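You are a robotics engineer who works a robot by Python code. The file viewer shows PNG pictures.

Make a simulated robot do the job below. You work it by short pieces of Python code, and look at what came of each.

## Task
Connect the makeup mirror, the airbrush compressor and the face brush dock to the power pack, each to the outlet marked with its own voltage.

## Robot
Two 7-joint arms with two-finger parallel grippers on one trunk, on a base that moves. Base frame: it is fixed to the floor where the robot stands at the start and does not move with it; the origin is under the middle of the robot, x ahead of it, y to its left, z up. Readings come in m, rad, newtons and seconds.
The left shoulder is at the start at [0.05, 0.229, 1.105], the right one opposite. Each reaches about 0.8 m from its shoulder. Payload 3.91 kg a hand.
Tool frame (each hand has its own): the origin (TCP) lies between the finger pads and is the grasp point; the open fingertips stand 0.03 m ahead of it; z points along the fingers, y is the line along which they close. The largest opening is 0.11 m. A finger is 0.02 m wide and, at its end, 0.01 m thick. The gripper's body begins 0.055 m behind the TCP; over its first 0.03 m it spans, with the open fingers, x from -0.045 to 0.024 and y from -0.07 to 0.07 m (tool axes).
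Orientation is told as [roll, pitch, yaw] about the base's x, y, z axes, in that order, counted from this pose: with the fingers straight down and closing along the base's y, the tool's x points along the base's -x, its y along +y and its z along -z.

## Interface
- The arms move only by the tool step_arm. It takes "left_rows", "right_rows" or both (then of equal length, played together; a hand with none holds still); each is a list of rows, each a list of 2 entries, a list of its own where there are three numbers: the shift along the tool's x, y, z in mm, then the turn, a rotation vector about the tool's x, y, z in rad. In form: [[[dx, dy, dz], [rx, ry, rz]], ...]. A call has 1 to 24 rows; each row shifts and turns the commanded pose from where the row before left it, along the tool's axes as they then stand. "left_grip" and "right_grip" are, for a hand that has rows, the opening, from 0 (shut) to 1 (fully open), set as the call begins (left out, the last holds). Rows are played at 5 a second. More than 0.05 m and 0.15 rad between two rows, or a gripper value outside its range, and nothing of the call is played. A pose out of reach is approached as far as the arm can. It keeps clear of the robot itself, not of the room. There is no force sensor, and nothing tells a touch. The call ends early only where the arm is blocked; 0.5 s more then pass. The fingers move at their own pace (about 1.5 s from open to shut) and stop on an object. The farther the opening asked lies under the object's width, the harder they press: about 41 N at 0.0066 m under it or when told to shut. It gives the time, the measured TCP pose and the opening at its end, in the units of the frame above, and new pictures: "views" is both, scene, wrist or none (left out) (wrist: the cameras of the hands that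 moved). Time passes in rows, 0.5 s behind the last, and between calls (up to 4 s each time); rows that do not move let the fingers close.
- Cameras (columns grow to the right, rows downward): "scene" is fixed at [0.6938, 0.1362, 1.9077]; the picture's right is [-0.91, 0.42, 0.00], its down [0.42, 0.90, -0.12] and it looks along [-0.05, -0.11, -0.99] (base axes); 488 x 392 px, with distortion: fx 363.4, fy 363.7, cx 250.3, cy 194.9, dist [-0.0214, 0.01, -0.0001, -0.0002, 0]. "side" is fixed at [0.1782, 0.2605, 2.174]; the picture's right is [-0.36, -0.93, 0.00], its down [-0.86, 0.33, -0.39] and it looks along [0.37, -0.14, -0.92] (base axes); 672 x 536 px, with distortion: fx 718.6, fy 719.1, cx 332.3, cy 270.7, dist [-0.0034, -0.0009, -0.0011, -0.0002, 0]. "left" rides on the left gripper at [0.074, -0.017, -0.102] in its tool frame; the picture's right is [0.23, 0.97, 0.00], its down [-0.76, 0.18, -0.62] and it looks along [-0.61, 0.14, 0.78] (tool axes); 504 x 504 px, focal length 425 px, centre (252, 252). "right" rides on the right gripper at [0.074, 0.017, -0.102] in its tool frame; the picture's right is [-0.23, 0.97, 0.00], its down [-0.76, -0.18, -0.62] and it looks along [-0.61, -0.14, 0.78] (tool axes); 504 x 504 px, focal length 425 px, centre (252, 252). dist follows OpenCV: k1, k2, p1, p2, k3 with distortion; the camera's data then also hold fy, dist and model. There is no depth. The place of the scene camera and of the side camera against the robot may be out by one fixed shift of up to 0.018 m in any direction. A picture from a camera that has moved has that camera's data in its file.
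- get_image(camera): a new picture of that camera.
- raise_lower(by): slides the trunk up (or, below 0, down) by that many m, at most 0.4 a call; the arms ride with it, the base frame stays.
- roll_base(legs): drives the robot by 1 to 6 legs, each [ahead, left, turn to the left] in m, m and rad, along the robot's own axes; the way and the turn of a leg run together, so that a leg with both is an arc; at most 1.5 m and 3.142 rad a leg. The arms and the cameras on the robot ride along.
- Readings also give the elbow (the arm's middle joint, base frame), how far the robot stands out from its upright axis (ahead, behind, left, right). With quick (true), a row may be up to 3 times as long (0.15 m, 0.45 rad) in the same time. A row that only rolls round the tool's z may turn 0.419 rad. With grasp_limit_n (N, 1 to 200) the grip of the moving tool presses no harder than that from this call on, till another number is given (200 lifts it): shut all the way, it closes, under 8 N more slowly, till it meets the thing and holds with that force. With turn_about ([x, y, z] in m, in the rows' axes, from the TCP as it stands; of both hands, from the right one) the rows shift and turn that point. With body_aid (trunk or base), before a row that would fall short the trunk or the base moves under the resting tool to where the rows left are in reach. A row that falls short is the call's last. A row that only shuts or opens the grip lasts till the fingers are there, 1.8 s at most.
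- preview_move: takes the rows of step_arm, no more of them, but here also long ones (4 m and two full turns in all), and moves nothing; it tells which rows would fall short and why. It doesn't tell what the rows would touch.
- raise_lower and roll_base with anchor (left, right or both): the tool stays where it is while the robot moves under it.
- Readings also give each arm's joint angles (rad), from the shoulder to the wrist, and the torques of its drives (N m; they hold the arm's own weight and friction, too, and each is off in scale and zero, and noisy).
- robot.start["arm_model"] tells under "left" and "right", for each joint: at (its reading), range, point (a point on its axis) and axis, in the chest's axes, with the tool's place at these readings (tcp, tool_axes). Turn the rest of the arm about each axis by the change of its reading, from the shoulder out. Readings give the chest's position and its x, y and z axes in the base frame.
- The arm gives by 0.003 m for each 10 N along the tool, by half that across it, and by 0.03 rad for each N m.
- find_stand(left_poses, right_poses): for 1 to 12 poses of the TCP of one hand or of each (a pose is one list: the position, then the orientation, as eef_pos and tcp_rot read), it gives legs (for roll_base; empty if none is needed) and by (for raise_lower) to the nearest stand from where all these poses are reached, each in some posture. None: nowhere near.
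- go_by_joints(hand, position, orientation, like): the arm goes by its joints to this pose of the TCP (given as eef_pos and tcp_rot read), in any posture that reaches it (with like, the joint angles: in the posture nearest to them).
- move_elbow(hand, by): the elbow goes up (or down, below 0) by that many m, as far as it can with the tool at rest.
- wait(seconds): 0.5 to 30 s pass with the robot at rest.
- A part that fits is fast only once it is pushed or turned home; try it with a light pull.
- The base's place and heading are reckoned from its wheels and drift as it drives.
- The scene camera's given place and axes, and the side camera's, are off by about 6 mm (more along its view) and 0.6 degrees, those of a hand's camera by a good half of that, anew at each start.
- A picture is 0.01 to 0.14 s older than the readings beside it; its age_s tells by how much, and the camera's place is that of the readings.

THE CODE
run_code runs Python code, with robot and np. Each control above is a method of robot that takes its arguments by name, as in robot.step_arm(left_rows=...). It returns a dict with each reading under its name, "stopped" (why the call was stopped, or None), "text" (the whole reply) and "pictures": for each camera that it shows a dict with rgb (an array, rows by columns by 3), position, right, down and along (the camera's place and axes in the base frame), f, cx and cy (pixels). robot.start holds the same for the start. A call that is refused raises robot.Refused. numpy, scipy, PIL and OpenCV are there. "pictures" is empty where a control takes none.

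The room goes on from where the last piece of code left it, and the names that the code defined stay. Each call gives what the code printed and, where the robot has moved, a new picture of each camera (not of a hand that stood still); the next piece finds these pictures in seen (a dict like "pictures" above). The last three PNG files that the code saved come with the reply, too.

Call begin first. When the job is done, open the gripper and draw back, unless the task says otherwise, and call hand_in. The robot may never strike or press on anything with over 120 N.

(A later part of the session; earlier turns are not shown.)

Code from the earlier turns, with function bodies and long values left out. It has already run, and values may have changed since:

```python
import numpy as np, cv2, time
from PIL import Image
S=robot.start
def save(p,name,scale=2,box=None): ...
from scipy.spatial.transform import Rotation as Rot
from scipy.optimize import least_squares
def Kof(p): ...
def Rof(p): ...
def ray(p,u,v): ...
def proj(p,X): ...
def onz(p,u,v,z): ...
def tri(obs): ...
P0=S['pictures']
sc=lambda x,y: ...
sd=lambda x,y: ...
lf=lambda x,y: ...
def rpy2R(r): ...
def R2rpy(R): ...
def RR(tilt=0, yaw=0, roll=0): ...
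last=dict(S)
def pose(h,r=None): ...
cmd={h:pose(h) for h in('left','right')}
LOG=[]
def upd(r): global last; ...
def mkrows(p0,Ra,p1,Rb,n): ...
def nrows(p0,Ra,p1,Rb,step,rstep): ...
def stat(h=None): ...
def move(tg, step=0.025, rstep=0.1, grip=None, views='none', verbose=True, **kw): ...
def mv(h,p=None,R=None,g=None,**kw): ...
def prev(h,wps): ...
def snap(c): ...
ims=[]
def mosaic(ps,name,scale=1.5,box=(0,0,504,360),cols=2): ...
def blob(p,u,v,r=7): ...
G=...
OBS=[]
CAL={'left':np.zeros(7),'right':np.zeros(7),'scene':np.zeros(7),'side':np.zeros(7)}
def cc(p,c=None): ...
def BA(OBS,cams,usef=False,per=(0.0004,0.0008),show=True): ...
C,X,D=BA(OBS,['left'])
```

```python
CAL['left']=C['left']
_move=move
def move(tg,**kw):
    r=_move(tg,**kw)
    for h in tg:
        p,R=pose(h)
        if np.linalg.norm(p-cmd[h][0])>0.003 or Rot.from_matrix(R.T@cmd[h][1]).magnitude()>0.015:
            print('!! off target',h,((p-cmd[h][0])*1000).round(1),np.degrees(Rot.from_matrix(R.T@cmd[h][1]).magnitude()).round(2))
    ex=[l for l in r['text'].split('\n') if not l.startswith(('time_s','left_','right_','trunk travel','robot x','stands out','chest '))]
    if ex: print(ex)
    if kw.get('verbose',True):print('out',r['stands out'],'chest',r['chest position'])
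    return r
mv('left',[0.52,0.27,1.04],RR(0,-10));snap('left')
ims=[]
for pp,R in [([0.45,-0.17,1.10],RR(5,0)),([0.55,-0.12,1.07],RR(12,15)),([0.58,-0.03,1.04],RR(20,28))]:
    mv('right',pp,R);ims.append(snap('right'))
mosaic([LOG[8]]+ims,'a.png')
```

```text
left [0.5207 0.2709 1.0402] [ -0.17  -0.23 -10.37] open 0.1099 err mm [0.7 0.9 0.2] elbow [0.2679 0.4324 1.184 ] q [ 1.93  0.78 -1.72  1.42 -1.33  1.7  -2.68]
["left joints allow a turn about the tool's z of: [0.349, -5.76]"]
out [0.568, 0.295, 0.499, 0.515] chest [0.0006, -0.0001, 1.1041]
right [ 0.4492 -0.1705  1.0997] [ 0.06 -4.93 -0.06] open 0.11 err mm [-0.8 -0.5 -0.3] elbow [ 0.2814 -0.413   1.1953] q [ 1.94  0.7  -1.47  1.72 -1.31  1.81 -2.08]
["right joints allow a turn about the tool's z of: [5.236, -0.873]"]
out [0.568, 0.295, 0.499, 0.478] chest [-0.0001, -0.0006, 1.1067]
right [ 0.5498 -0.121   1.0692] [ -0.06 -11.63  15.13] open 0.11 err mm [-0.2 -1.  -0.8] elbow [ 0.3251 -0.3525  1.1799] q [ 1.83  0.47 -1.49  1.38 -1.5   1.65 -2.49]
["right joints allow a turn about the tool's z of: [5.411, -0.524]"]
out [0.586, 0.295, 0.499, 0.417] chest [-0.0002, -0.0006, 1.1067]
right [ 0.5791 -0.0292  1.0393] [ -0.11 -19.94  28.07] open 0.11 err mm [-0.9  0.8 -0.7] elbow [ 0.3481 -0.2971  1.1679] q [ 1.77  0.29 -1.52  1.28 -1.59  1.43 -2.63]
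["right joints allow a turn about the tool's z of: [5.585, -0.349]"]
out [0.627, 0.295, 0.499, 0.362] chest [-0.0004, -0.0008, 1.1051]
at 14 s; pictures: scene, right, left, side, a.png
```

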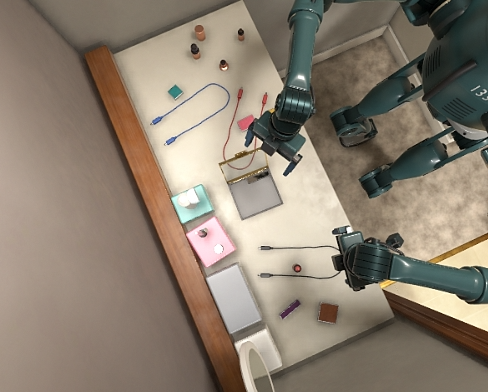

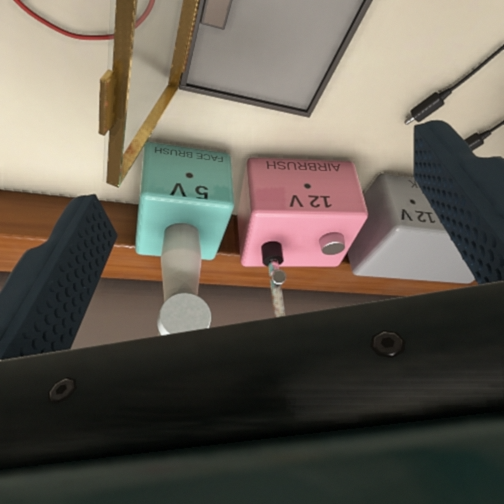

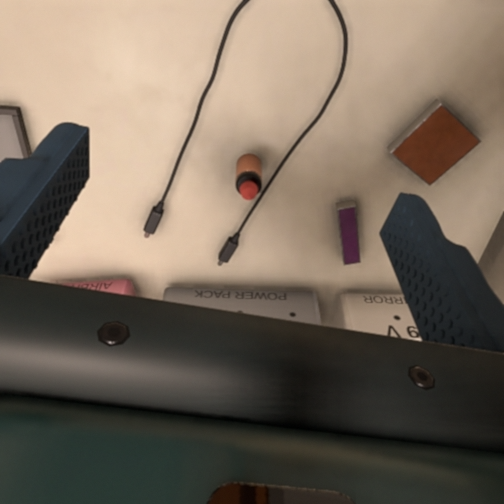

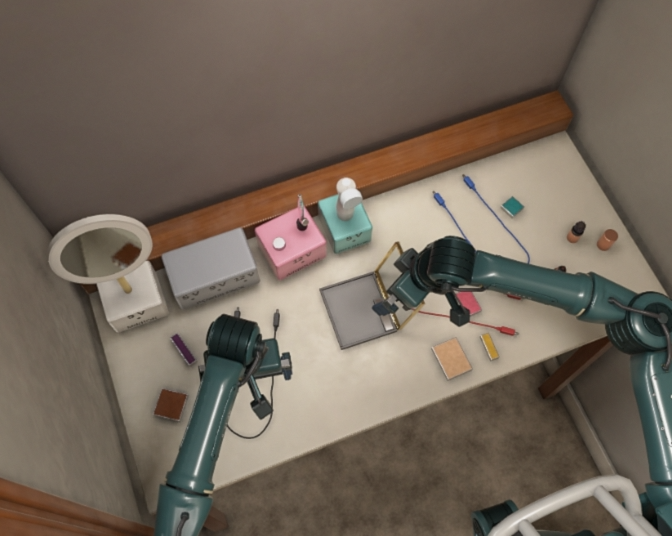

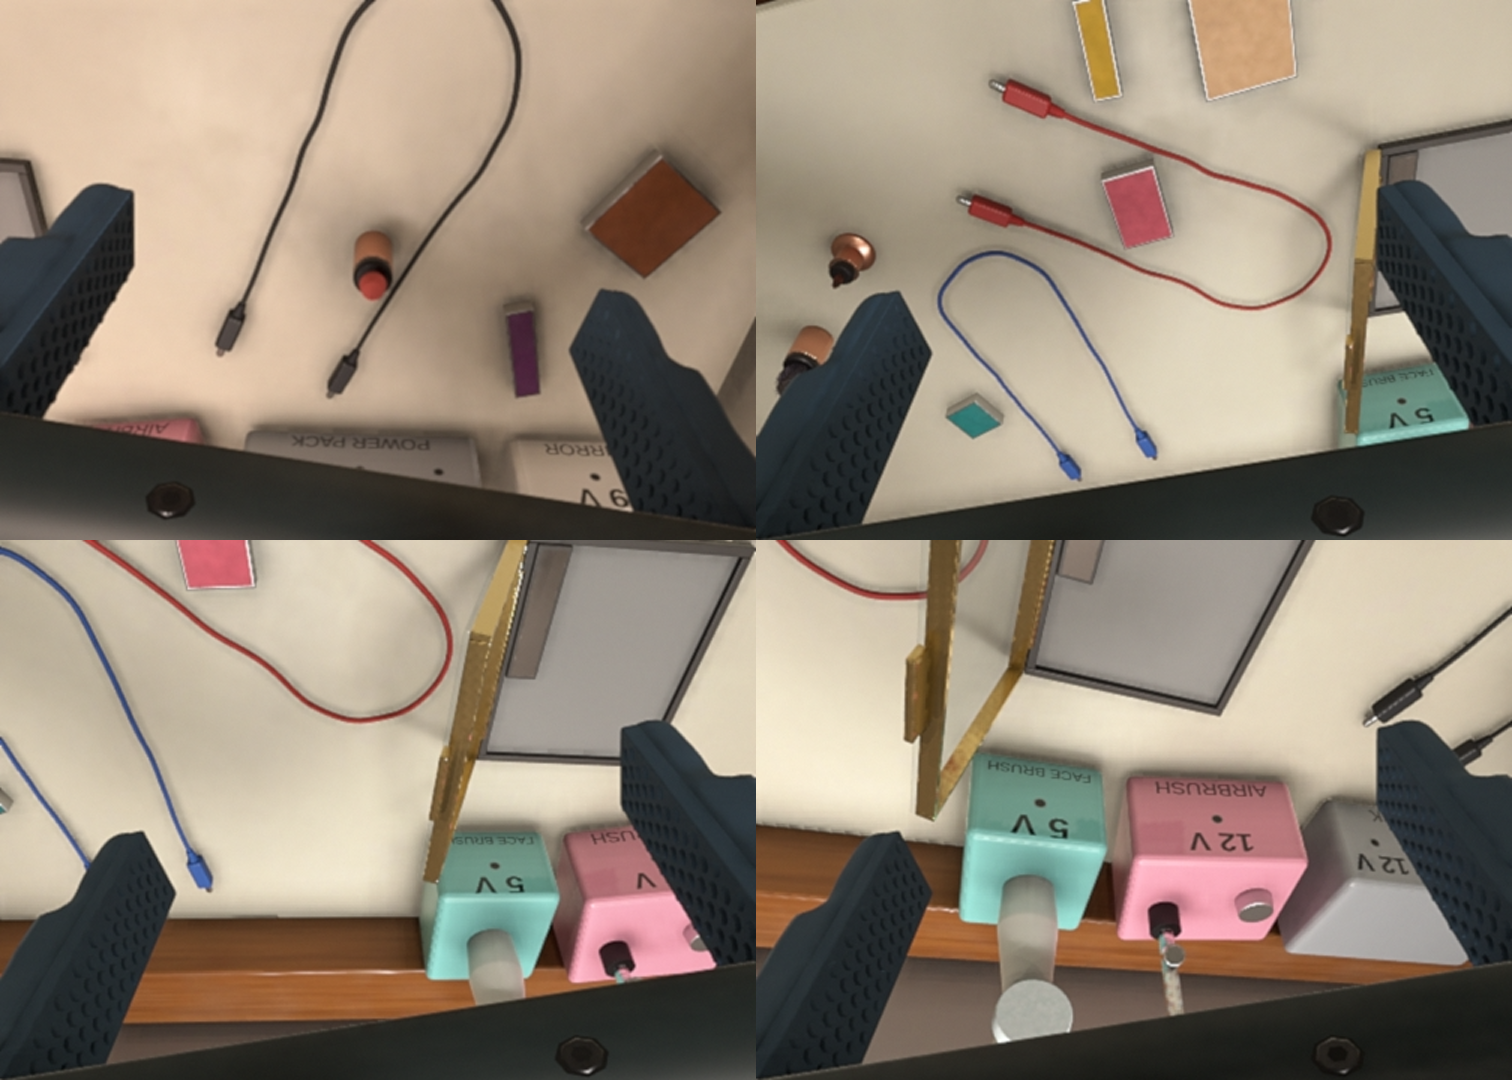

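```python
mv('left',[0.47,0.30,1.06],RR(0,-10))
ims=[]
for pp,R in [([0.60,0.03,1.01],RR(25,40)),([0.58,0.04,1.00],RR(30,5)),([0.57,0.03,1.05],RR(20,-22)),([0.60,-0.17,1.04],RR(15,-15))]:
    mv('right',pp,R);ims.append(snap('right'))
print([p['id'] for p in ims])
mosaic(ims,'a.png')
```

```text
left [0.4713 0.3002 1.0603] [ -0.06  -0.29 -10.08] open 0.1099 err mm [1.3 0.2 0.3] elbow [0.2314 0.4693 1.184 ] q [ 1.99  0.95 -1.69  1.61 -1.32  1.78 -2.64]
["left joints allow a turn about the tool's z of: [0.349, -5.76]"]
out [0.627, 0.295, 0.534, 0.362] chest [-0.0002, -0.0007, 1.1051]
right [0.5998 0.0306 1.0109] [ -0.11 -24.87  40.05] open 0.11 err mm [-0.2  0.6  0.9] elbow [ 0.3581 -0.258   1.1452] q [ 1.69  0.16 -1.51  1.13 -1.62  1.28 -2.84]
["right joints allow a turn about the tool's z of: [5.76, 0.0]"]
out [0.657, 0.295, 0.534, 0.321] chest [-0.0003, -0.0007, 1.1051]
right [0.5803 0.0407 0.9995] [  0.23 -29.97   4.81] open 0.11 err mm [ 0.3  0.7 -0.5] elbow [ 0.3542 -0.2377  1.1587] q [ 1.75  0.1  -1.63  1.29 -1.87  1.35 -1.98]
["right joints allow a turn about the tool's z of: [5.411, -1.047]"]
out [0.609, 0.295, 0.534, 0.299] chest [-0.0003, -0.0006, 1.1051]
right [0.5713 0.0299 1.0507] [ -0.06 -20.   -22.23] open 0.11 err mm [ 1.3 -0.1  0.7] elbow [ 0.3468 -0.1917  1.1888] q [ 1.83 -0.05 -1.57  1.   -1.69  1.66 -1.73]
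["right joints allow a turn about the tool's z of: [4.712, -1.222]"]
out [0.612, 0.295, 0.534, 0.295] chest [-0.0003, -0.0007, 1.1051]
right [ 0.6003 -0.1696  1.0395] [  0.   -14.78 -15.18] open 0.11 err mm [ 0.3  0.4 -0.5] elbow [ 0.3266 -0.3519  1.1683] q [ 1.79  0.46 -1.55  1.23 -1.65  1.61 -2.12]
["right joints allow a turn about the tool's z of: [5.061, -0.873]"]
out [0.633, 0.295, 0.534, 0.413] chest [-0.0003, -0.0006, 1.1051]
[12, 13, 14, 15]
at 22 s; pictures: scene, right, left, side, a.png
```

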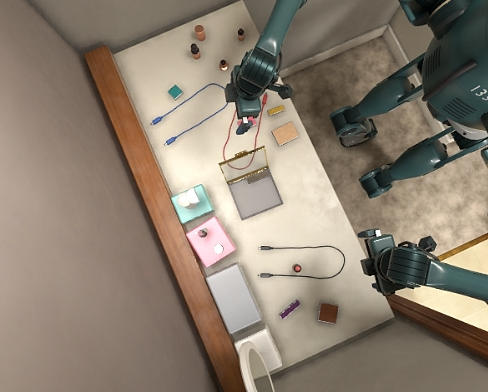

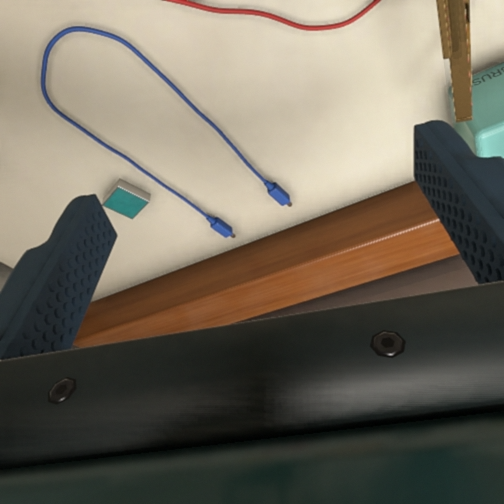

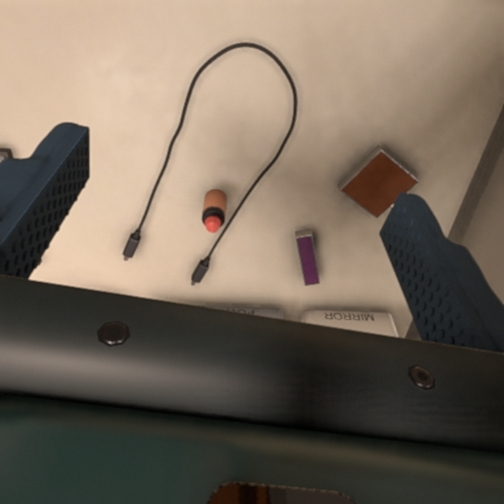

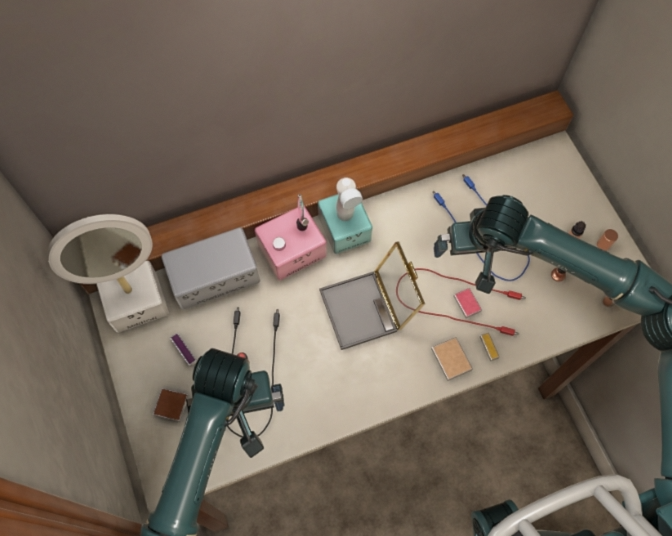

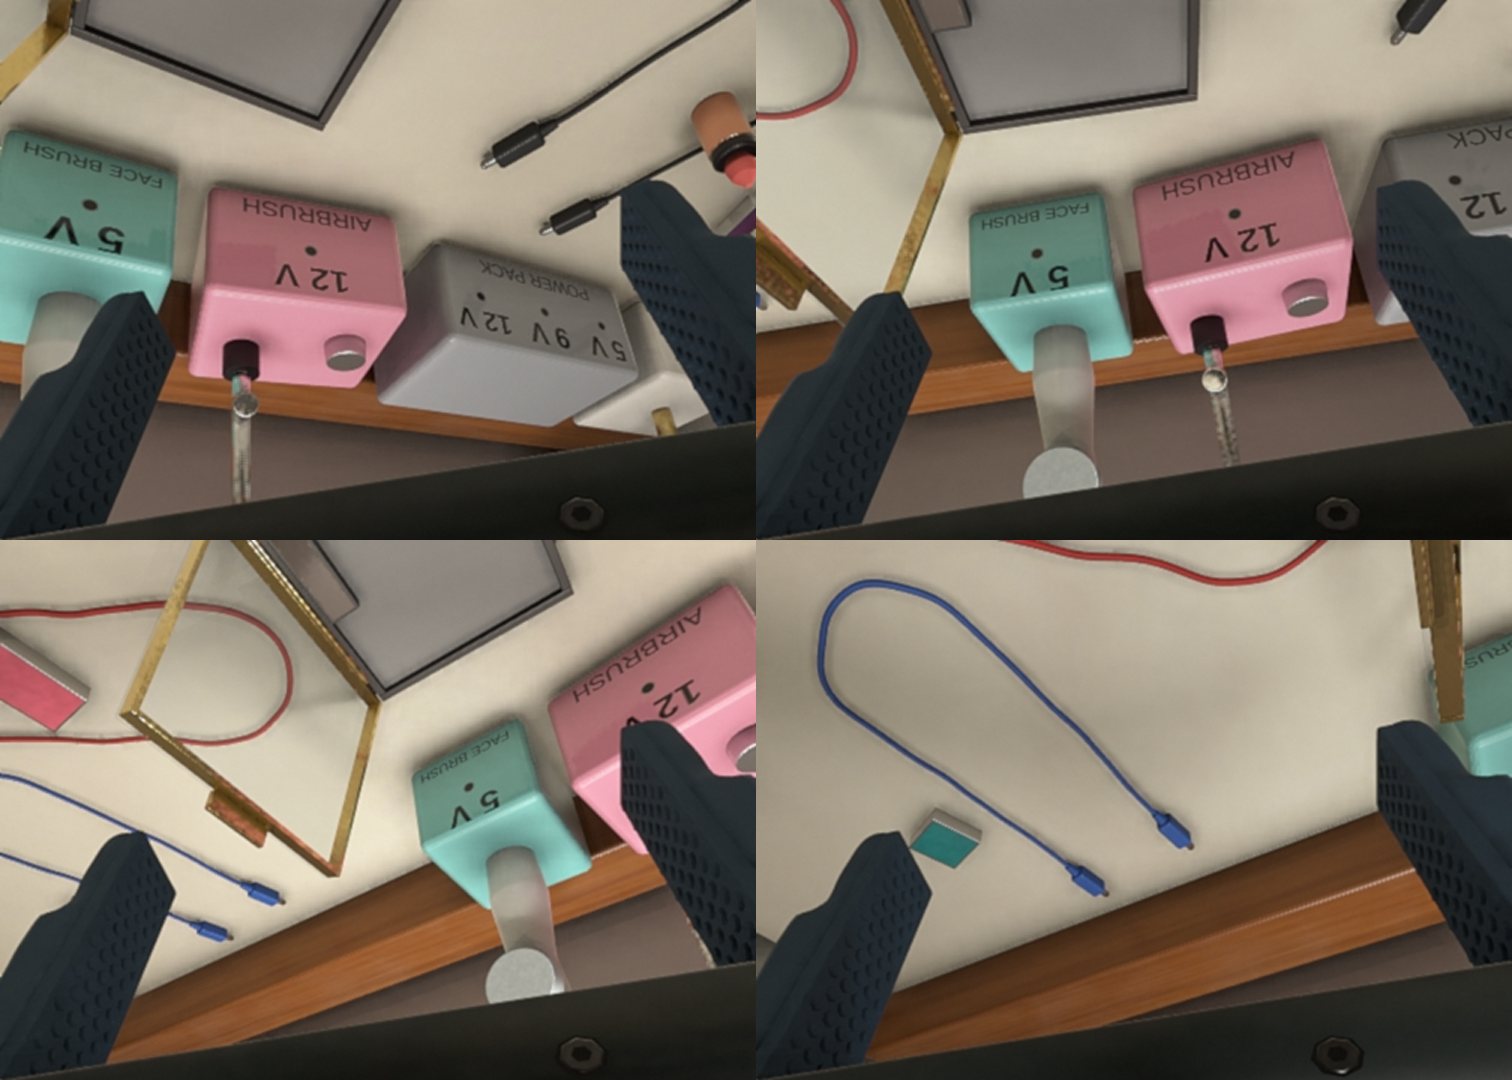

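```python
def mz(x,y,s=1.5,w=756,h=540): return ((x%w+.5)/s-.5,(y%h+.5)/s-.5)
G2={8:dict(P5=(438,471),M=(595,477)),9:dict(F=(1401,401)),10:dict(F=(495,866)),11:dict(F=(1040,803),A=(1217,819),P12=(1375,843)),
12:dict(F=(90,205),A=(310,251),P12=(481,296),P9=(544,312),P5=(601,325)),13:dict(F=(1037,253),A=(1234,213),P12=(1455,180)),14:dict(F=(469,787),A=(648,688))}
for i,d in G2.items():
    for n,xy in d.items():
        U,V,a=blob(LOG[i],*mz(*xy),6);OBS.append((i,n,U,V))
C,X,D=BA(OBS,['left','right'])
CAL.update(C)
def T(obs):
    Xx,e=tri([(cc(LOG[i]),*uv) for i,uv in obs]);return Xx,(e*1000).round(1)
h2=lambda x,y:((x+.5)/2-.5,(y+.5)/2-.5)
print('case corner',T([(11,mz(1220,714)),(12,mz(322,129)),(13,mz(1197,99)),(14,mz(573,594)),(6,mz(275,684)),(7,mz(1099,677))]))
print('case corner2',T([(11,mz(1027,673)),(13,mz(960,132)),(14,mz(383,699)),(7,mz(873,694))]))
print('lid far top',T([(10,mz(432,882)),(11,mz(927,820)),(14,mz(333,877)),(15,mz(1452,722))]))
print('lid near top',T([(9,mz(1363,262)),(10,mz(480,638)),(14,mz(125,713))]))
print('B1 tip',T([(3,h2(253,233)),(2,h2(428,347)),(5,mz(925,68)),(6,mz(461,618)),(7,mz(1305,633)),(12,mz(482,165)),(11,mz(1365,723))]))
print('B2 tip',T([(3,h2(417,331)),(2,h2(545,419)),(4,mz(150,60)),(5,mz(1108,147)),(6,mz(651,641)),(7,mz(1464,679)),(12,mz(541,233))]))
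print('B1 tail',T([(3,h2(302,150)),(2,h2(477,287)),(12,mz(558,121))]))
print('B2 tail',T([(3,h2(476,262)),(2,h2(598,367)),(12,mz(608,200)),(5,mz(1158,72)),(4,mz(228,12))]))
print('brush head',T([(11,mz(1033,1010)),(13,mz(1060,478)),(14,mz(520,980))]))
print('air cup',T([(11,mz(1174,957)),(12,mz(246,405)),(13,mz(1214,380)),(7,mz(1102,978))]))
print('knob',T([(11,mz(1256,908)),(12,mz(346,358)),(13,mz(1307,304)),(7,mz(1217,910))]))
print('lip tip',T([(3,h2(534,165)),(2,h2(668,302)),(8,mz(372,290))]))
print('blue1 tip',T([(9,mz(1156,459)),(10,mz(211,890)),(14,mz(284,902)),(15,mz(1193,848))]))
print('blue2 tip',T([(9,mz(1080,479)),(14,mz(232,938)),(15,mz(1108,894))]))
print('red1 tip',T([(9,mz(958,199)),(1,(200,209))]),'red2 tip',T([(9,mz(990,83)),(1,(224,150))]))
print('purple corner',T([(3,h2(699,378)),(4,mz(410,190)),(5,mz(1411,170)),(8,mz(514,396))]))
```

```text
cost 38.5287116412112 n 90 rms px 0.08635602034781008 max 0.2704005329729853
left [ 1.8  1.5 -4.8  2.2 -0.4 -4.5 -0. ] +- [0.9 1.4 0.7 1.9 1.8 1.6 0. ]
right [ 0.1 -0.1 -0.8  0.5  0.7 -1.1 -0. ] +- [1.4 1.4 0.9 2.6 3.2 2.  0. ]
A [0.7657 0.0939 0.8403] [0.7 0.7 1.4]
F [ 0.772  -0.0205  0.8402] [0.7 0.8 1.5]
M [0.7674 0.4337 0.8413] [1.7 1.3 1.8]
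P12 [0.7684 0.2152 0.8404] [0.8 0.7 1.4]
P5 [0.7674 0.3245 0.8413] [1.  0.8 1.4]
P9 [0.7677 0.27   0.841 ] [0.9 0.7 1.4]
D rms [0.21 0.37 0.13 0.57 0.39 0.15]
case corner (array([0.711 , 0.079 , 0.8073]), array([0.6, 0.5, 0.4, 1.1, 0.5, 0.6]))
case corner2 (array([ 0.7053, -0.0385,  0.8081]), array([0.8, 1.9, 0.9, 0.3]))
lid far top (array([ 0.7041, -0.08  ,  0.9206]), array([0.5, 0.6, 0.3, 0.5]))
lid near top (array([ 0.5696, -0.0748,  0.9206]), array([0.9, 0.4, 0.8]))
B1 tip (array([0.7011, 0.1746, 0.8047]), array([0.2, 1.8, 1.2, 0.9, 0.2, 0.8, 1.1]))
B2 tip (array([0.7333, 0.2468, 0.8063]), array([0.2, 1.4, 0.7, 1.3, 1. , 0.9, 0.5]))
B1 tail (array([0.659 , 0.1934, 0.8062]), array([0.5, 1.1, 1.5]))
B2 tail (array([0.6919, 0.2661, 0.8059]), array([0.4, 0.8, 0.1, 0.8, 1.1]))
brush head (array([ 0.7946, -0.0214,  0.9679]), array([0.5, 0.8, 1. ]))
air cup (array([0.8093, 0.0696, 0.92  ]), array([0.7, 1. , 0.9, 0.5]))
knob (array([0.8009, 0.1293, 0.8845]), array([1. , 0.8, 0.7, 0.5]))
lip tip (array([0.6197, 0.2731, 0.8504]), array([1.2, 0.4, 1.6]))
blue1 tip (array([ 0.8359, -0.2325,  0.8043]), array([0.8, 0.9, 0.5, 0.7]))
blue2 tip (array([ 0.8504, -0.3118,  0.803 ]), array([0.7, 0.3, 0.9]))
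red1 tip (array([ 0.5434, -0.3064,  0.797 ]), array([0.9, 0.9])) red2 tip (array([ 0.4812, -0.2599,  0.7884]), array([0.5, 0.5]))
purple corner (array([0.7166, 0.3721, 0.8176]), array([1.6, 1.4, 0.9, 1. ]))
at 22 s; pictures: none, as the robot has not moved
```

```python
pts=dict(cc1=[0.711,0.079,0.8073],lidf=[0.7041,-0.08,0.9206],lidn=[0.5696,-0.0748,0.9206],B1=[0.7011,0.1746,0.805],B2=[0.7333,0.2468,0.806],knob=[0.8009,0.1293,0.8845],lip=[0.6197,0.2731,0.848],u1=[0.8359,-0.2325,0.8045],u2=[0.8504,-0.3118,0.8045],**X)
osc=dict(cc1=(487,658),lidf=(417,492),lidn=(553,439),B1=(534,745),B2=(533,826),knob=(416,746),lip=(652,804),u1=(252,434),u2=(211,372))
osd=dict(cc1=(869,415),lidf=(1103,277),lidn=(1182,460),B1=(743,477),B2=(624,471),knob=(747,279),lip=(635,620),u1=(1210,123),F=(974,274),A=(819,335),P12=(645,393),P9=(567,420),P5=(488,447),M=(326,503))
for nm,o,f in(('scene',osc,sc),('side',osd,sd)):
    def res(c):
        q=cc(P0[nm],np.r_[c,0]);return np.r_[np.concatenate([proj(q,np.array(pts[k]))[0]-f(*o[k])[1:] for k in o])/0.6,c[:3]/0.012,c[3:]/0.012]
    s=least_squares(res,np.zeros(6),x_scale=1e-3);CAL[nm]=np.r_[s.x,0];print(nm,s.x,np.abs(s.fun[:-6]).max()*.6)
for k in P0:P0[k]['cam']=k
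def ortho(p,xr,yr,z,res=0.001,grid=0.05):
    q=cc(p);xs=np.arange(xr[1],xr[0],-res);ys=np.arange(yr[1],yr[0],-res)
    XX,YY=np.meshgrid(xs,ys,indexing='ij');W=np.stack([XX,YY,np.full_like(XX,z)],-1).reshape(-1,3)
    c=(W-q['position'])@Rof(q).T;n=c[:,:2]/c[:,2:];d=q.get('dist',np.zeros(5));r2=(n**2).sum(1,keepdims=True)
    n=n*(1+d[0]*r2+d[1]*r2**2)+np.c_[2*d[2]*n[:,0]*n[:,1]+d[3]*(r2[:,0]+2*n[:,0]**2),d[2]*(r2[:,0]+2*n[:,1]**2)+2*d[3]*n[:,0]*n[:,1]]
    uv=n*[q['f'],q.get('fy',q['f'])]+[q['cx'],q['cy']];uv[c[:,2]<=0]=-99
    im=cv2.remap(q['rgb'],uv[:,0].reshape(XX.shape).astype('f4'),uv[:,1].reshape(XX.shape).astype('f4'),cv2.INTER_CUBIC)
    if grid:
        ov=im.copy()
        for x in np.arange(np.ceil(xr[0]/grid),np.floor(xr[1]/grid)+1)*grid:
            r=int(round((xr[1]-x)/res));cv2.line(ov,(0,r),(im.shape[1],r),(0,90,255),1)
        for y in np.arange(np.ceil(yr[0]/grid),np.floor(yr[1]/grid)+1)*grid:
            r=int(round((yr[1]-y)/res));cv2.line(ov,(r,0),(r,im.shape[0]),(0,90,255),1)
        im=cv2.addWeighted(im,.75,ov,.25,0)
        for x in np.arange(np.ceil(xr[0]/grid),np.floor(xr[1]/grid)+1)*grid:
            cv2.putText(im,'%.3g'%x,(2,int(round((xr[1]-x)/res))-2),0,0.4,(255,0,0),1)
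        for y in np.arange(np.ceil(yr[0]/grid),np.floor(yr[1]/grid)+1)*grid:
            cv2.putText(im,'%.3g'%y,(int(round((yr[1]-y)/res))+2,12),0,0.4,(255,0,0),1)
    return im
Image.fromarray(ortho(P0['scene'],(0.3,0.95),(-0.65,0.65),0.803,0.0009)).save('a.png')
Image.fromarray(ortho(P0['side'],(0.3,0.95),(-0.65,0.65),0.803,0.0009)).save('b.png')
s0=cc(P0['scene']);s1=cc(P0['side'])
Image.fromarray(np.vstack([ortho(snap('scene'),(-0.3,0.5),(-0.8,0.8),0.0,0.002,0.1),ortho(snap('side'),(-0.3,0.8),(-0.8,0.8),0.0,0.002,0.1)])).save('c.png')
```

```text
scene [-0.0039  0.0072  0.0036  0.0079  0.009   0.0135] 0.6827199875233987
side [-0.0052 -0.0049  0.0146 -0.0057 -0.0059 -0.0005] 0.7565170619019739
at 22 s; pictures: a.png, b.png, c.png
```

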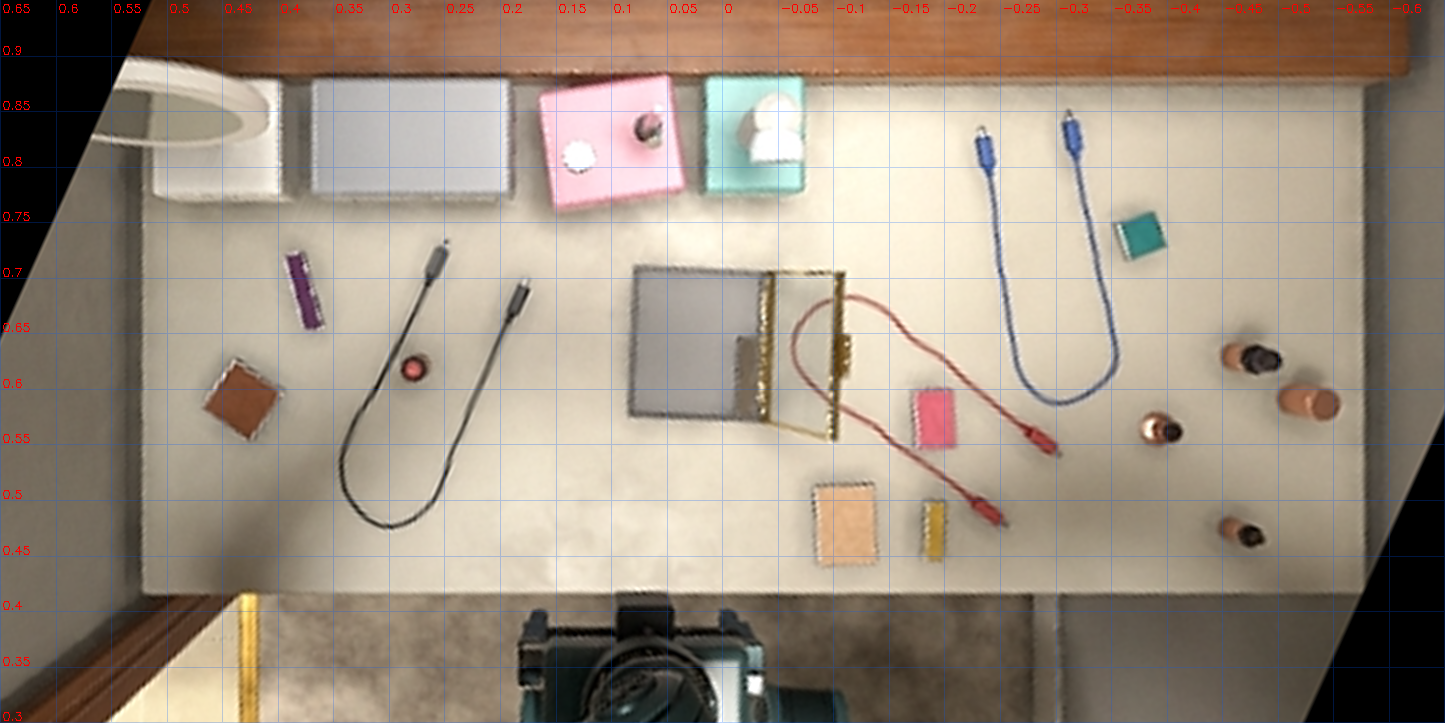

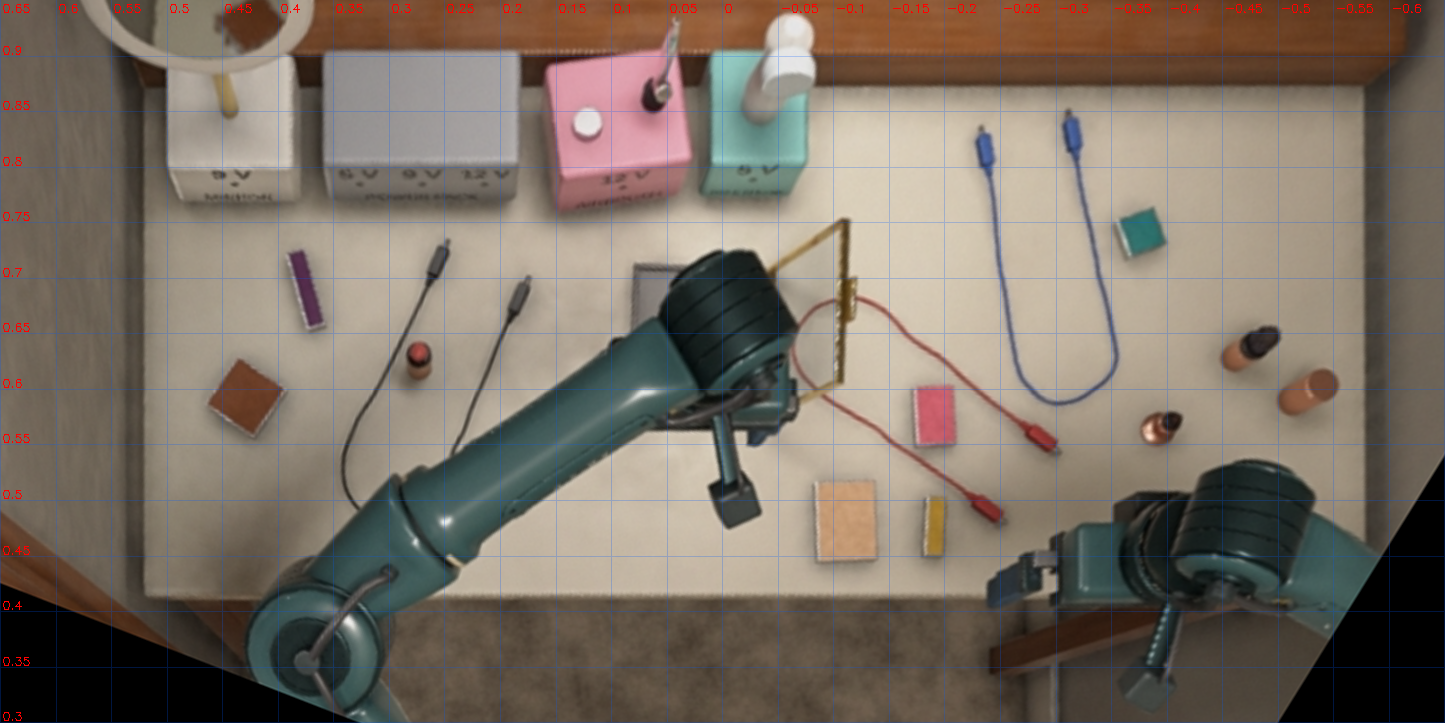

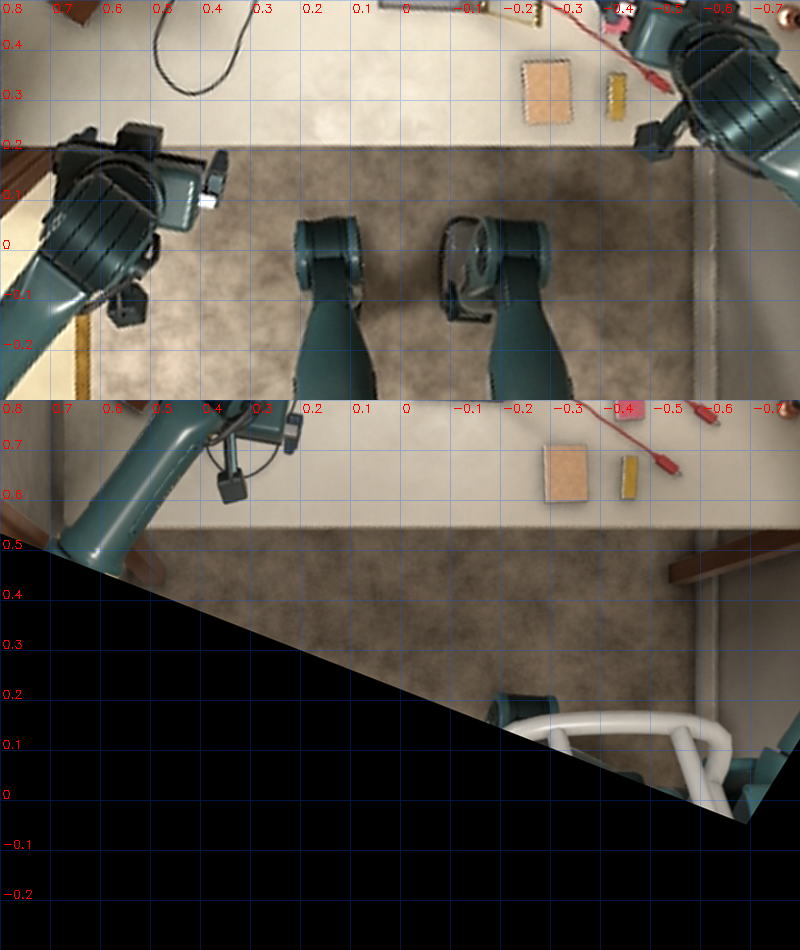

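```python
move({'left':([0.53,0.24,1.04],RR(15,-5)),'right':([0.53,-0.18,1.05],RR(15,0))})
r=upd(robot.move_elbow(hand='left',by=-0.15));print(r['text'])
r=upd(robot.move_elbow(hand='right',by=-0.12));stat();print(r['stopped'],r['stands out'])
```

```text
left [0.5302 0.2393 1.0404] [  0.11 -15.13  -5.33] open 0.1099 err mm [ 0.2 -0.7  0.4] elbow [0.2596 0.4453 1.1856] q [ 1.95  0.83 -1.72  1.63 -1.48  1.49 -2.44]
right [ 0.5303 -0.1808  1.0496] [  0.29 -15.13  -0.23] open 0.11 err mm [ 0.3 -0.8 -0.4] elbow [ 0.2959 -0.4067  1.1643] q [ 1.81  0.68 -1.49  1.61 -1.59  1.63 -2.21]
["left joints allow a turn about the tool's z of: [0.524, -5.411]", "right joints allow a turn about the tool's z of: [5.236, -0.698]"]
out [0.559, 0.295, 0.51, 0.473] chest [0.0008, -0.0, 1.1028]
time_s: 25.6
left_eef_pos: [0.5307, 0.2397, 1.04]
left_tcp_rot: [0.002, -0.263, -0.095]
left_opening: 0.1099
left_joint angles: [1.293, 0.658, -0.757, 1.63, -1.988, 2.0, -2.527]
left_joint torques: [13.29, 2.14, 5.05, 1.82, -0.1, -0.35, 0.03]
left_elbow: [0.2969, 0.407, 1.0474]
right_eef_pos: [0.5306, -0.1799, 1.0487]
right_tcp_rot: [0.003, -0.262, -0.006]
right_opening: 0.11
right_joint angles: [1.813, 0.681, -1.504, 1.607, -1.583, 1.625, -2.21]
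right_joint torques: [12.05, -0.6, 5.84, -0.68, -0.09, -0.1, 0.0]
right_elbow: [0.2952, -0.4076, 1.1672]
trunk travel left (down, up): [-0.325, 0.178]
robot x, y, heading: [0.0004, -0.0006, -0.001]
stands out: [0.56, 0.295, 0.482, 0.472]
chest position: [-0.0002, -0.0007, 1.1038]
chest axes: [[1.0, 0.0, -0.0002], [0.0, 1.0, 0.0], [0.0002, 0.0, 1.0]]
left [0.5306 0.2395 1.0405] [  0.11 -15.07  -5.44] open 0.1099 err mm [ 0.6 -0.5  0.5] elbow [0.2966 0.4089 1.0465] q [ 1.29  0.65 -0.75  1.63 -2.    2.01 -2.53]
right [ 0.529  -0.1811  1.0494] [  0.29 -15.01  -0.34] open 0.11 err mm [-1.  -1.1 -0.6] elbow [ 0.3246 -0.3736  1.0648] q [ 1.39  0.54 -0.88  1.61 -1.97  2.01 -2.29]
None [0.56, 0.295, 0.481, 0.449]
at 27 s; pictures: scene, right, left, side
```

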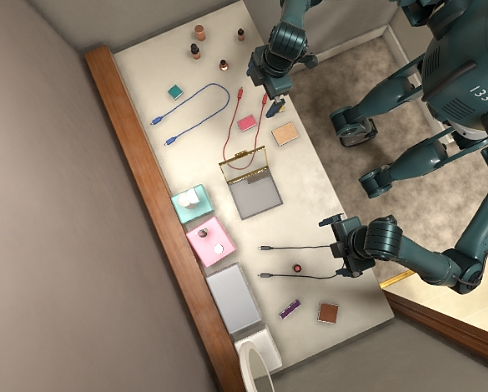

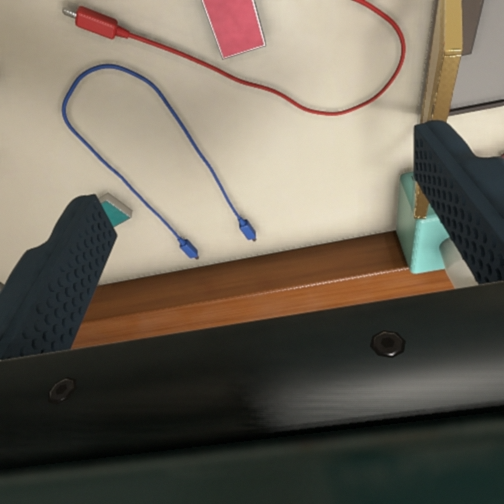

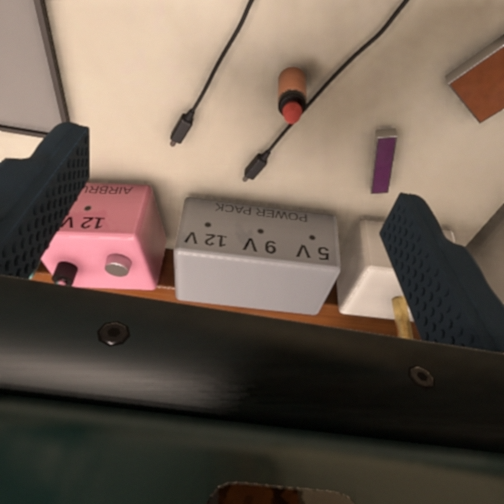

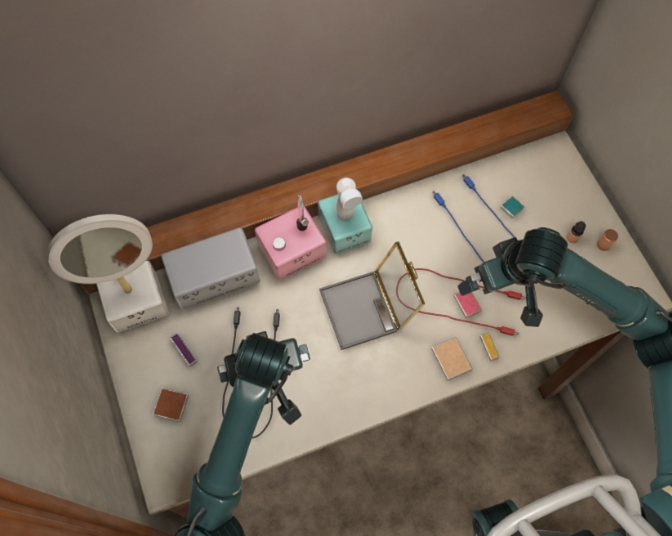

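```python
AM=S['arm_model']
def fk(h,q):
    m=AM[h];R=np.eye(3);t=np.zeros(3);pts=[];ax=[]
    for i in range(7):
        p=np.array(m['point'][i]);a=np.array(m['axis'][i]);a=a/np.linalg.norm(a)
        pts.append(R@p+t);ax.append(R@a)
        Ri=Rot.from_rotvec(a*(q[i]-m['at'][i])).as_matrix()
        t=R@(p-Ri@p)+t;R=R@Ri
    return R@np.array(m['tcp'])+t,R@np.array(m['tool_axes']).T,np.array(pts),np.array(ax)
def ik(h,p,R,chest,q0,ez=None,it=60):
    q=np.array(q0,float);rg=np.array(AM[h]['range']);p=np.array(p)-chest
    for k in range(it):
        t,Rt,P,A=fk(h,q)
        e=np.r_[p-t,0.3*Rot.from_matrix(R@Rt.T).as_rotvec()]
        J=np.vstack([np.cross(A,t-P).T,0.3*A.T])
        if ez is not None:
            Je=np.cross(A,P[3]-P).T[2].copy();Je[3:]=0
            J=np.vstack([J,0.3*Je]);e=np.r_[e,0.3*(ez-P[3][2])]
        dq=J.T@np.linalg.solve(J@J.T+1e-5*np.eye(len(J)),e);n=np.abs(dq).max()
        q=q+dq*min(1,0.3/(n+1e-9));q[3]=max(q[3],0.04)
        if n<1e-4:break
    t,Rt,P,A=fk(h,q)
    return q,P[3]+chest,np.linalg.norm(p-t),bool(((q>rg[:,0])&(q<rg[:,1])).all())
def tcp_of(tip,R): return np.array(tip)-0.03*R[:,2]
tests=[('left','M',[0.753,0.434,0.84],RR(20)),('left','Mpre',[0.70,0.434,0.86],RR(20)),('left','P9',[0.753,0.27,0.84],RR(20)),('left','P12',[0.753,0.215,0.84],RR(20)),('left','B2',[0.71,0.257,0.806],RR(20,-25)),('left','B1',[0.68,0.185,0.806],RR(20,-25)),('left','B1up',[0.68,0.185,0.9],RR(20,-25)),
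('right','A',[0.753,0.094,0.84],RR(20,7)),('right','F',[0.758,-0.02,0.84],RR(22,0,-20)),('right','U1',[0.815,-0.236,0.806],RR(20,5)),('right','R1',[0.555,-0.287,0.806],RR(20,-124))]
for bx,cz in[(0.13,1.105),(0.13,1.2),(0.18,1.2)]:
    print('base',bx,'chest z',cz)
    for h,n,tip,R in tests:
        o=[]
        for ez in(0.05,-0.03,-0.11,-0.18):
            q,el,er,ok=ik(h,tcp_of(tip,R),R,np.array([bx,0,cz]),last[h+'_joint angles'],ez)
            o.append('%s y%.2f z%.2f j6 %.2f j7 %.2f'%('ok' if ok and er<1e-3 else '--',el[1],el[2],q[5],q[6]))
        print(' ',n,'j4 %.2f'%q[3],' | '.join(o))
```

```text
base 0.13 chest z 1.105
  M j4 1.10 -- y0.45 z1.15 j6 0.82 j7 -3.01 | ok y0.46 z1.07 j6 1.14 j7 -2.95 | -- y0.44 z1.00 j6 1.43 j7 -3.07 | -- y0.35 z0.93 j6 1.70 j7 -3.40
  Mpre j4 1.41 ok y0.49 z1.15 j6 0.92 j7 -2.83 | ok y0.50 z1.07 j6 1.21 j7 -2.84 | ok y0.47 z1.00 j6 1.50 j7 -2.95 | -- y0.41 z0.93 j6 1.77 j7 -3.20
  P9 j4 1.34 ok y0.40 z1.15 j6 0.90 j7 -2.45 | ok y0.42 z1.07 j6 1.20 j7 -2.49 | ok y0.40 z1.00 j6 1.47 j7 -2.63 | ok y0.33 z0.93 j6 1.71 j7 -2.89
  P12 j4 1.35 ok y0.38 z1.15 j6 0.92 j7 -2.32 | ok y0.40 z1.07 j6 1.22 j7 -2.37 | ok y0.38 z1.00 j6 1.49 j7 -2.51 | ok y0.31 z0.93 j6 1.72 j7 -2.79
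  B2 j4 1.49 ok y0.43 z1.15 j6 0.72 j7 -2.90 | ok y0.45 z1.07 j6 1.03 j7 -2.90 | ok y0.44 z1.00 j6 1.31 j7 -2.99 | -- y0.39 z0.93 j6 1.56 j7 -3.16
  B1 j4 1.66 ok y0.41 z1.15 j6 0.76 j7 -2.56 | ok y0.43 z1.07 j6 1.06 j7 -2.62 | ok y0.42 z1.00 j6 1.33 j7 -2.74 | ok y0.39 z0.93 j6 1.57 j7 -2.91
  B1up j4 1.70 ok y0.43 z1.15 j6 1.09 j7 -2.64 | ok y0.44 z1.08 j6 1.37 j7 -2.68 | ok y0.41 z1.00 j6 1.65 j7 -2.79 | -- y0.34 z0.93 j6 1.92 j7 -3.00
  A j4 0.75 -- y-0.07 z1.15 j6 0.83 j7 -2.59 | ok y-0.13 z1.07 j6 1.23 j7 -2.32 | -- y-0.07 z1.00 j6 1.48 j7 -2.71 | -- y-0.09 z0.96 j6 1.65 j7 -2.69
  F j4 0.82 -- y-0.11 z1.15 j6 1.10 j7 -2.11 | ok y-0.17 z1.07 j6 1.50 j7 -2.10 | -- y-0.14 z1.00 j6 1.71 j7 -2.38 | -- y-0.09 z0.95 j6 1.73 j7 -2.74
  U1 j4 0.91 -- y-0.29 z1.15 j6 0.68 j7 -2.94 | ok y-0.35 z1.07 j6 1.03 j7 -2.74 | ok y-0.33 z1.00 j6 1.33 j7 -2.87 | -- y-0.24 z0.94 j6 1.55 j7 -3.23
  R1 j4 1.73 ok y-0.42 z1.15 j6 1.42 j7 -0.06 | ok y-0.44 z1.07 j6 1.72 j7 -0.06 | ok y-0.44 z1.00 j6 2.00 j7 -0.15 | -- y-0.40 z0.93 j6 2.24 j7 -0.33
base 0.13 chest z 1.2
  M j4 0.96 -- y0.35 z1.24 j6 0.49 j7 -3.76 | -- y0.44 z1.17 j6 0.78 j7 -3.01 | -- y0.44 z1.09 j6 1.10 j7 -3.05 | -- y0.38 z1.02 j6 1.37 j7 -3.29
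  Mpre j4 1.31 -- y0.45 z1.25 j6 0.54 j7 -2.90 | ok y0.49 z1.17 j6 0.88 j7 -2.82 | ok y0.48 z1.09 j6 1.18 j7 -2.91 | -- y0.43 z1.02 j6 1.42 j7 -3.09
  P9 j4 1.22 -- y0.34 z1.25 j6 0.47 j7 -2.54 | ok y0.40 z1.17 j6 0.86 j7 -2.44 | ok y0.40 z1.09 j6 1.15 j7 -2.56 | ok y0.36 z1.02 j6 1.38 j7 -2.77
  P12 j4 1.23 -- y0.31 z1.25 j6 0.50 j7 -2.36 | ok y0.37 z1.17 j6 0.89 j7 -2.30 | ok y0.38 z1.09 j6 1.17 j7 -2.44 | ok y0.34 z1.02 j6 1.40 j7 -2.65
  B2 j4 1.35 -- y0.34 z1.25 j6 0.27 j7 -3.29 | ok y0.42 z1.17 j6 0.67 j7 -2.89 | ok y0.43 z1.09 j6 0.99 j7 -2.98 | -- y0.40 z1.02 j6 1.24 j7 -3.13
  B1 j4 1.51 -- y0.33 z1.25 j6 0.32 j7 -2.46 | ok y0.40 z1.17 j6 0.72 j7 -2.54 | ok y0.42 z1.09 j6 1.01 j7 -2.69 | ok y0.40 z1.02 j6 1.25 j7 -2.87
  B1up j4 1.66 ok y0.41 z1.25 j6 0.76 j7 -2.56 | ok y0.43 z1.17 j6 1.06 j7 -2.62 | ok y0.42 z1.09 j6 1.33 j7 -2.74 | ok y0.39 z1.02 j6 1.56 j7 -2.91
  A j4 0.54 -- y-0.07 z1.20 j6 0.67 j7 -2.47 | -- y-0.06 z1.16 j6 0.80 j7 -2.58 | -- y-0.07 z1.09 j6 1.18 j7 -2.66 | -- y-0.07 z1.05 j6 1.30 j7 -2.74
  F j4 0.59 -- y-0.07 z1.21 j6 0.83 j7 -2.12 | -- y-0.09 z1.17 j6 1.00 j7 -2.16 | ok y-0.13 z1.09 j6 1.41 j7 -2.23 | -- y-0.09 z1.04 j6 1.46 j7 -2.56
  U1 j4 0.67 -- y-0.23 z1.20 j6 0.48 j7 -3.35 | -- y-0.28 z1.17 j6 0.62 j7 -3.02 | ok y-0.31 z1.09 j6 0.99 j7 -2.88 | -- y-0.22 z1.03 j6 1.25 j7 -3.31
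  R1 j4 1.58 -- y-0.35 z1.25 j6 0.98 j7 -0.09 | ok y-0.42 z1.17 j6 1.37 j7 -0.05 | ok y-0.43 z1.09 j6 1.68 j7 -0.13 | ok y-0.41 z1.02 j6 1.92 j7 -0.28
base 0.18 chest z 1.2
  M j4 1.26 -- y0.44 z1.25 j6 0.44 j7 -3.01 | ok y0.48 z1.17 j6 0.81 j7 -2.83 | ok y0.48 z1.09 j6 1.11 j7 -2.91 | -- y0.43 z1.02 j6 1.36 j7 -3.09
  Mpre j4 1.55 -- y0.49 z1.25 j6 0.57 j7 -2.68 | ok y0.51 z1.17 j6 0.90 j7 -2.71 | ok y0.50 z1.09 j6 1.18 j7 -2.83 | ok y0.46 z1.02 j6 1.42 j7 -2.99
  P9 j4 1.49 ok y0.39 z1.25 j6 0.56 j7 -2.17 | ok y0.44 z1.17 j6 0.91 j7 -2.26 | ok y0.44 z1.09 j6 1.18 j7 -2.42 | ok y0.41 z1.02 j6 1.40 j7 -2.61
  P12 j4 1.50 ok y0.36 z1.25 j6 0.60 j7 -2.01 | ok y0.41 z1.17 j6 0.94 j7 -2.13 | ok y0.41 z1.09 j6 1.21 j7 -2.29 | ok y0.38 z1.02 j6 1.42 j7 -2.49
  B2 j4 1.59 -- y0.39 z1.25 j6 0.31 j7 -2.61 | ok y0.45 z1.17 j6 0.70 j7 -2.69 | ok y0.46 z1.09 j6 1.00 j7 -2.84 | -- y0.43 z1.02 j6 1.24 j7 -3.01
  B1 j4 1.73 -- y0.37 z1.25 j6 0.41 j7 -2.07 | ok y0.43 z1.17 j6 0.76 j7 -2.35 | ok y0.44 z1.09 j6 1.04 j7 -2.55 | ok y0.42 z1.02 j6 1.26 j7 -2.75
  B1up j4 1.88 ok y0.43 z1.25 j6 0.80 j7 -2.38 | ok y0.46 z1.17 j6 1.08 j7 -2.49 | ok y0.45 z1.09 j6 1.34 j7 -2.62 | ok y0.41 z1.02 j6 1.57 j7 -2.78
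  A j4 0.89 -- y-0.06 z1.24 j6 0.56 j7 -2.29 | ok y-0.14 z1.17 j6 0.94 j7 -2.03 | ok y-0.16 z1.09 j6 1.25 j7 -2.16 | -- y-0.12 z1.02 j6 1.44 j7 -2.50
  F j4 0.97 -- y-0.06 z1.24 j6 0.74 j7 -1.96 | ok y-0.17 z1.17 j6 1.26 j7 -1.81 | ok y-0.19 z1.09 j6 1.54 j7 -1.97 | -- y-0.16 z1.02 j6 1.68 j7 -2.27
  U1 j4 1.08 -- y-0.24 z1.24 j6 0.32 j7 -3.37 | ok y-0.36 z1.17 j6 0.70 j7 -2.53 | ok y-0.37 z1.09 j6 1.02 j7 -2.62 | ok y-0.34 z1.02 j6 1.26 j7 -2.83
  R1 j4 1.79 -- y-0.38 z1.25 j6 1.00 j7 0.09 | ok y-0.44 z1.17 j6 1.38 j7 0.08 | ok y-0.45 z1.09 j6 1.69 j7 -0.02 | ok y-0.43 z1.02 j6 1.93 j7 -0.17
at 27 s; pictures: none, as the robot has not moved
```

```python
def table(tests,bx,cz,flip=False,by=0,ezs=(0.05,-0.03,-0.11,-0.16)):
    print('base',bx,by,'chest z',cz,'flip',flip)
    for h,n,tip,R in tests:
        o=[]
        for ez in ezs:
            q0=np.array(last[h+'_joint angles'])
            if flip:q0=q0*[1,1,1,1,1,-1,1]+[0,0,0,0,np.pi,0,np.pi]
            q,el,er,ok=ik(h,tcp_of(tip,R),R,np.array([bx,by,cz]),q0,ez)
            o.append('%s y%.2f z%.2f j567 %.2f %.2f %.2f'%('ok' if ok and er<1e-3 else '--',el[1],el[2],q[4],q[5],q[6]))
        print(' ',n,'j4 %.2f'%q[3],' | '.join(o))
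def RL(tilt,yaw=0,lean=0): # lean about the plug axis; + : wrist goes to the right (-y)
    return Rot.from_euler('z',yaw,degrees=True).as_matrix()@Rot.from_euler('x',lean,degrees=True).as_matrix()@RR(tilt)
print(RL(20,0,15)[:,2])
t2=[('left','M',[0.753,0.434,0.84],RL(22,0,15)),('left','Mpre',[0.71,0.434,0.85],RL(22,0,15)),('left','B2',[0.71,0.257,0.806],RR(22,-25)),('left','B2up',[0.71,0.257,0.9],RR(22,-25))]
table(t2,0.14,1.105)
table(tests[:7],0.13,1.105,True)
```

```text
[ 0.342   0.2432 -0.9077]
base 0.14 0 chest z 1.105 flip False
  M j4 1.31 ok y0.45 z1.15 j567 -1.68 0.89 -2.63 | ok y0.47 z1.07 j567 -2.03 1.19 -2.73 | ok y0.45 z1.00 j567 -2.37 1.43 -2.91 | -- y0.41 z0.95 j567 -2.66 1.57 -3.10
  Mpre j4 1.53 ok y0.48 z1.15 j567 -1.82 0.98 -2.54 | ok y0.49 z1.07 j567 -2.07 1.26 -2.66 | ok y0.47 z1.00 j567 -2.34 1.49 -2.84 | ok y0.44 z0.95 j567 -2.55 1.63 -3.00
  B2 j4 1.57 ok y0.44 z1.15 j567 -1.48 0.68 -2.83 | ok y0.46 z1.07 j567 -1.76 0.99 -2.86 | ok y0.45 z1.00 j567 -2.01 1.27 -2.96 | -- y0.42 z0.95 j567 -2.18 1.44 -3.06
  B2up j4 1.62 ok y0.46 z1.15 j567 -1.51 1.02 -2.87 | ok y0.46 z1.07 j567 -1.76 1.30 -2.89 | ok y0.44 z1.00 j567 -2.03 1.59 -2.99 | -- y0.39 z0.95 j567 -2.27 1.79 -3.12
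base 0.13 0 chest z 1.105 flip True
  M j4 1.10 ok y0.45 z1.15 j567 2.00 -0.83 0.13 | ok y0.46 z1.07 j567 1.45 -1.14 0.19 | ok y0.44 z1.00 j567 0.97 -1.43 0.07 | ok y0.38 z0.95 j567 0.49 -1.63 -0.15
  Mpre j4 1.41 ok y0.49 z1.15 j567 1.71 -0.92 0.31 | ok y0.50 z1.07 j567 1.37 -1.22 0.30 | ok y0.47 z1.00 j567 1.04 -1.50 0.19 | ok y0.43 z0.95 j567 0.77 -1.69 0.05
  P9 j4 1.34 ok y0.40 z1.15 j567 1.64 -0.90 0.69 | ok y0.42 z1.07 j567 1.29 -1.20 0.65 | ok y0.40 z1.00 j567 0.94 -1.47 0.52 | ok y0.36 z0.95 j567 0.66 -1.64 0.35
  P12 j4 1.35 ok y0.38 z1.15 j567 1.60 -0.93 0.82 | ok y0.40 z1.07 j567 1.25 -1.22 0.77 | ok y0.38 z1.00 j567 0.91 -1.49 0.63 | ok y0.34 z0.95 j567 0.63 -1.65 0.46
  B2 j4 1.49 ok y0.43 z1.15 j567 1.75 -0.72 0.24 | ok y0.45 z1.07 j567 1.42 -1.03 0.24 | ok y0.44 z1.00 j567 1.14 -1.31 0.15 | ok y0.41 z0.95 j567 0.94 -1.49 0.04
  B1 j4 1.66 ok y0.41 z1.15 j567 1.53 -0.76 0.58 | ok y0.43 z1.07 j567 1.29 -1.06 0.52 | ok y0.42 z1.00 j567 1.08 -1.33 0.40 | ok y0.40 z0.95 j567 0.91 -1.50 0.29
  B1up j4 1.70 ok y0.43 z1.15 j567 1.56 -1.09 0.50 | ok y0.44 z1.08 j567 1.33 -1.37 0.46 | ok y0.41 z1.00 j567 1.08 -1.65 0.35 | ok y0.37 z0.95 j567 0.86 -1.84 0.22
at 27 s; pictures: none, as the robot has not moved
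```

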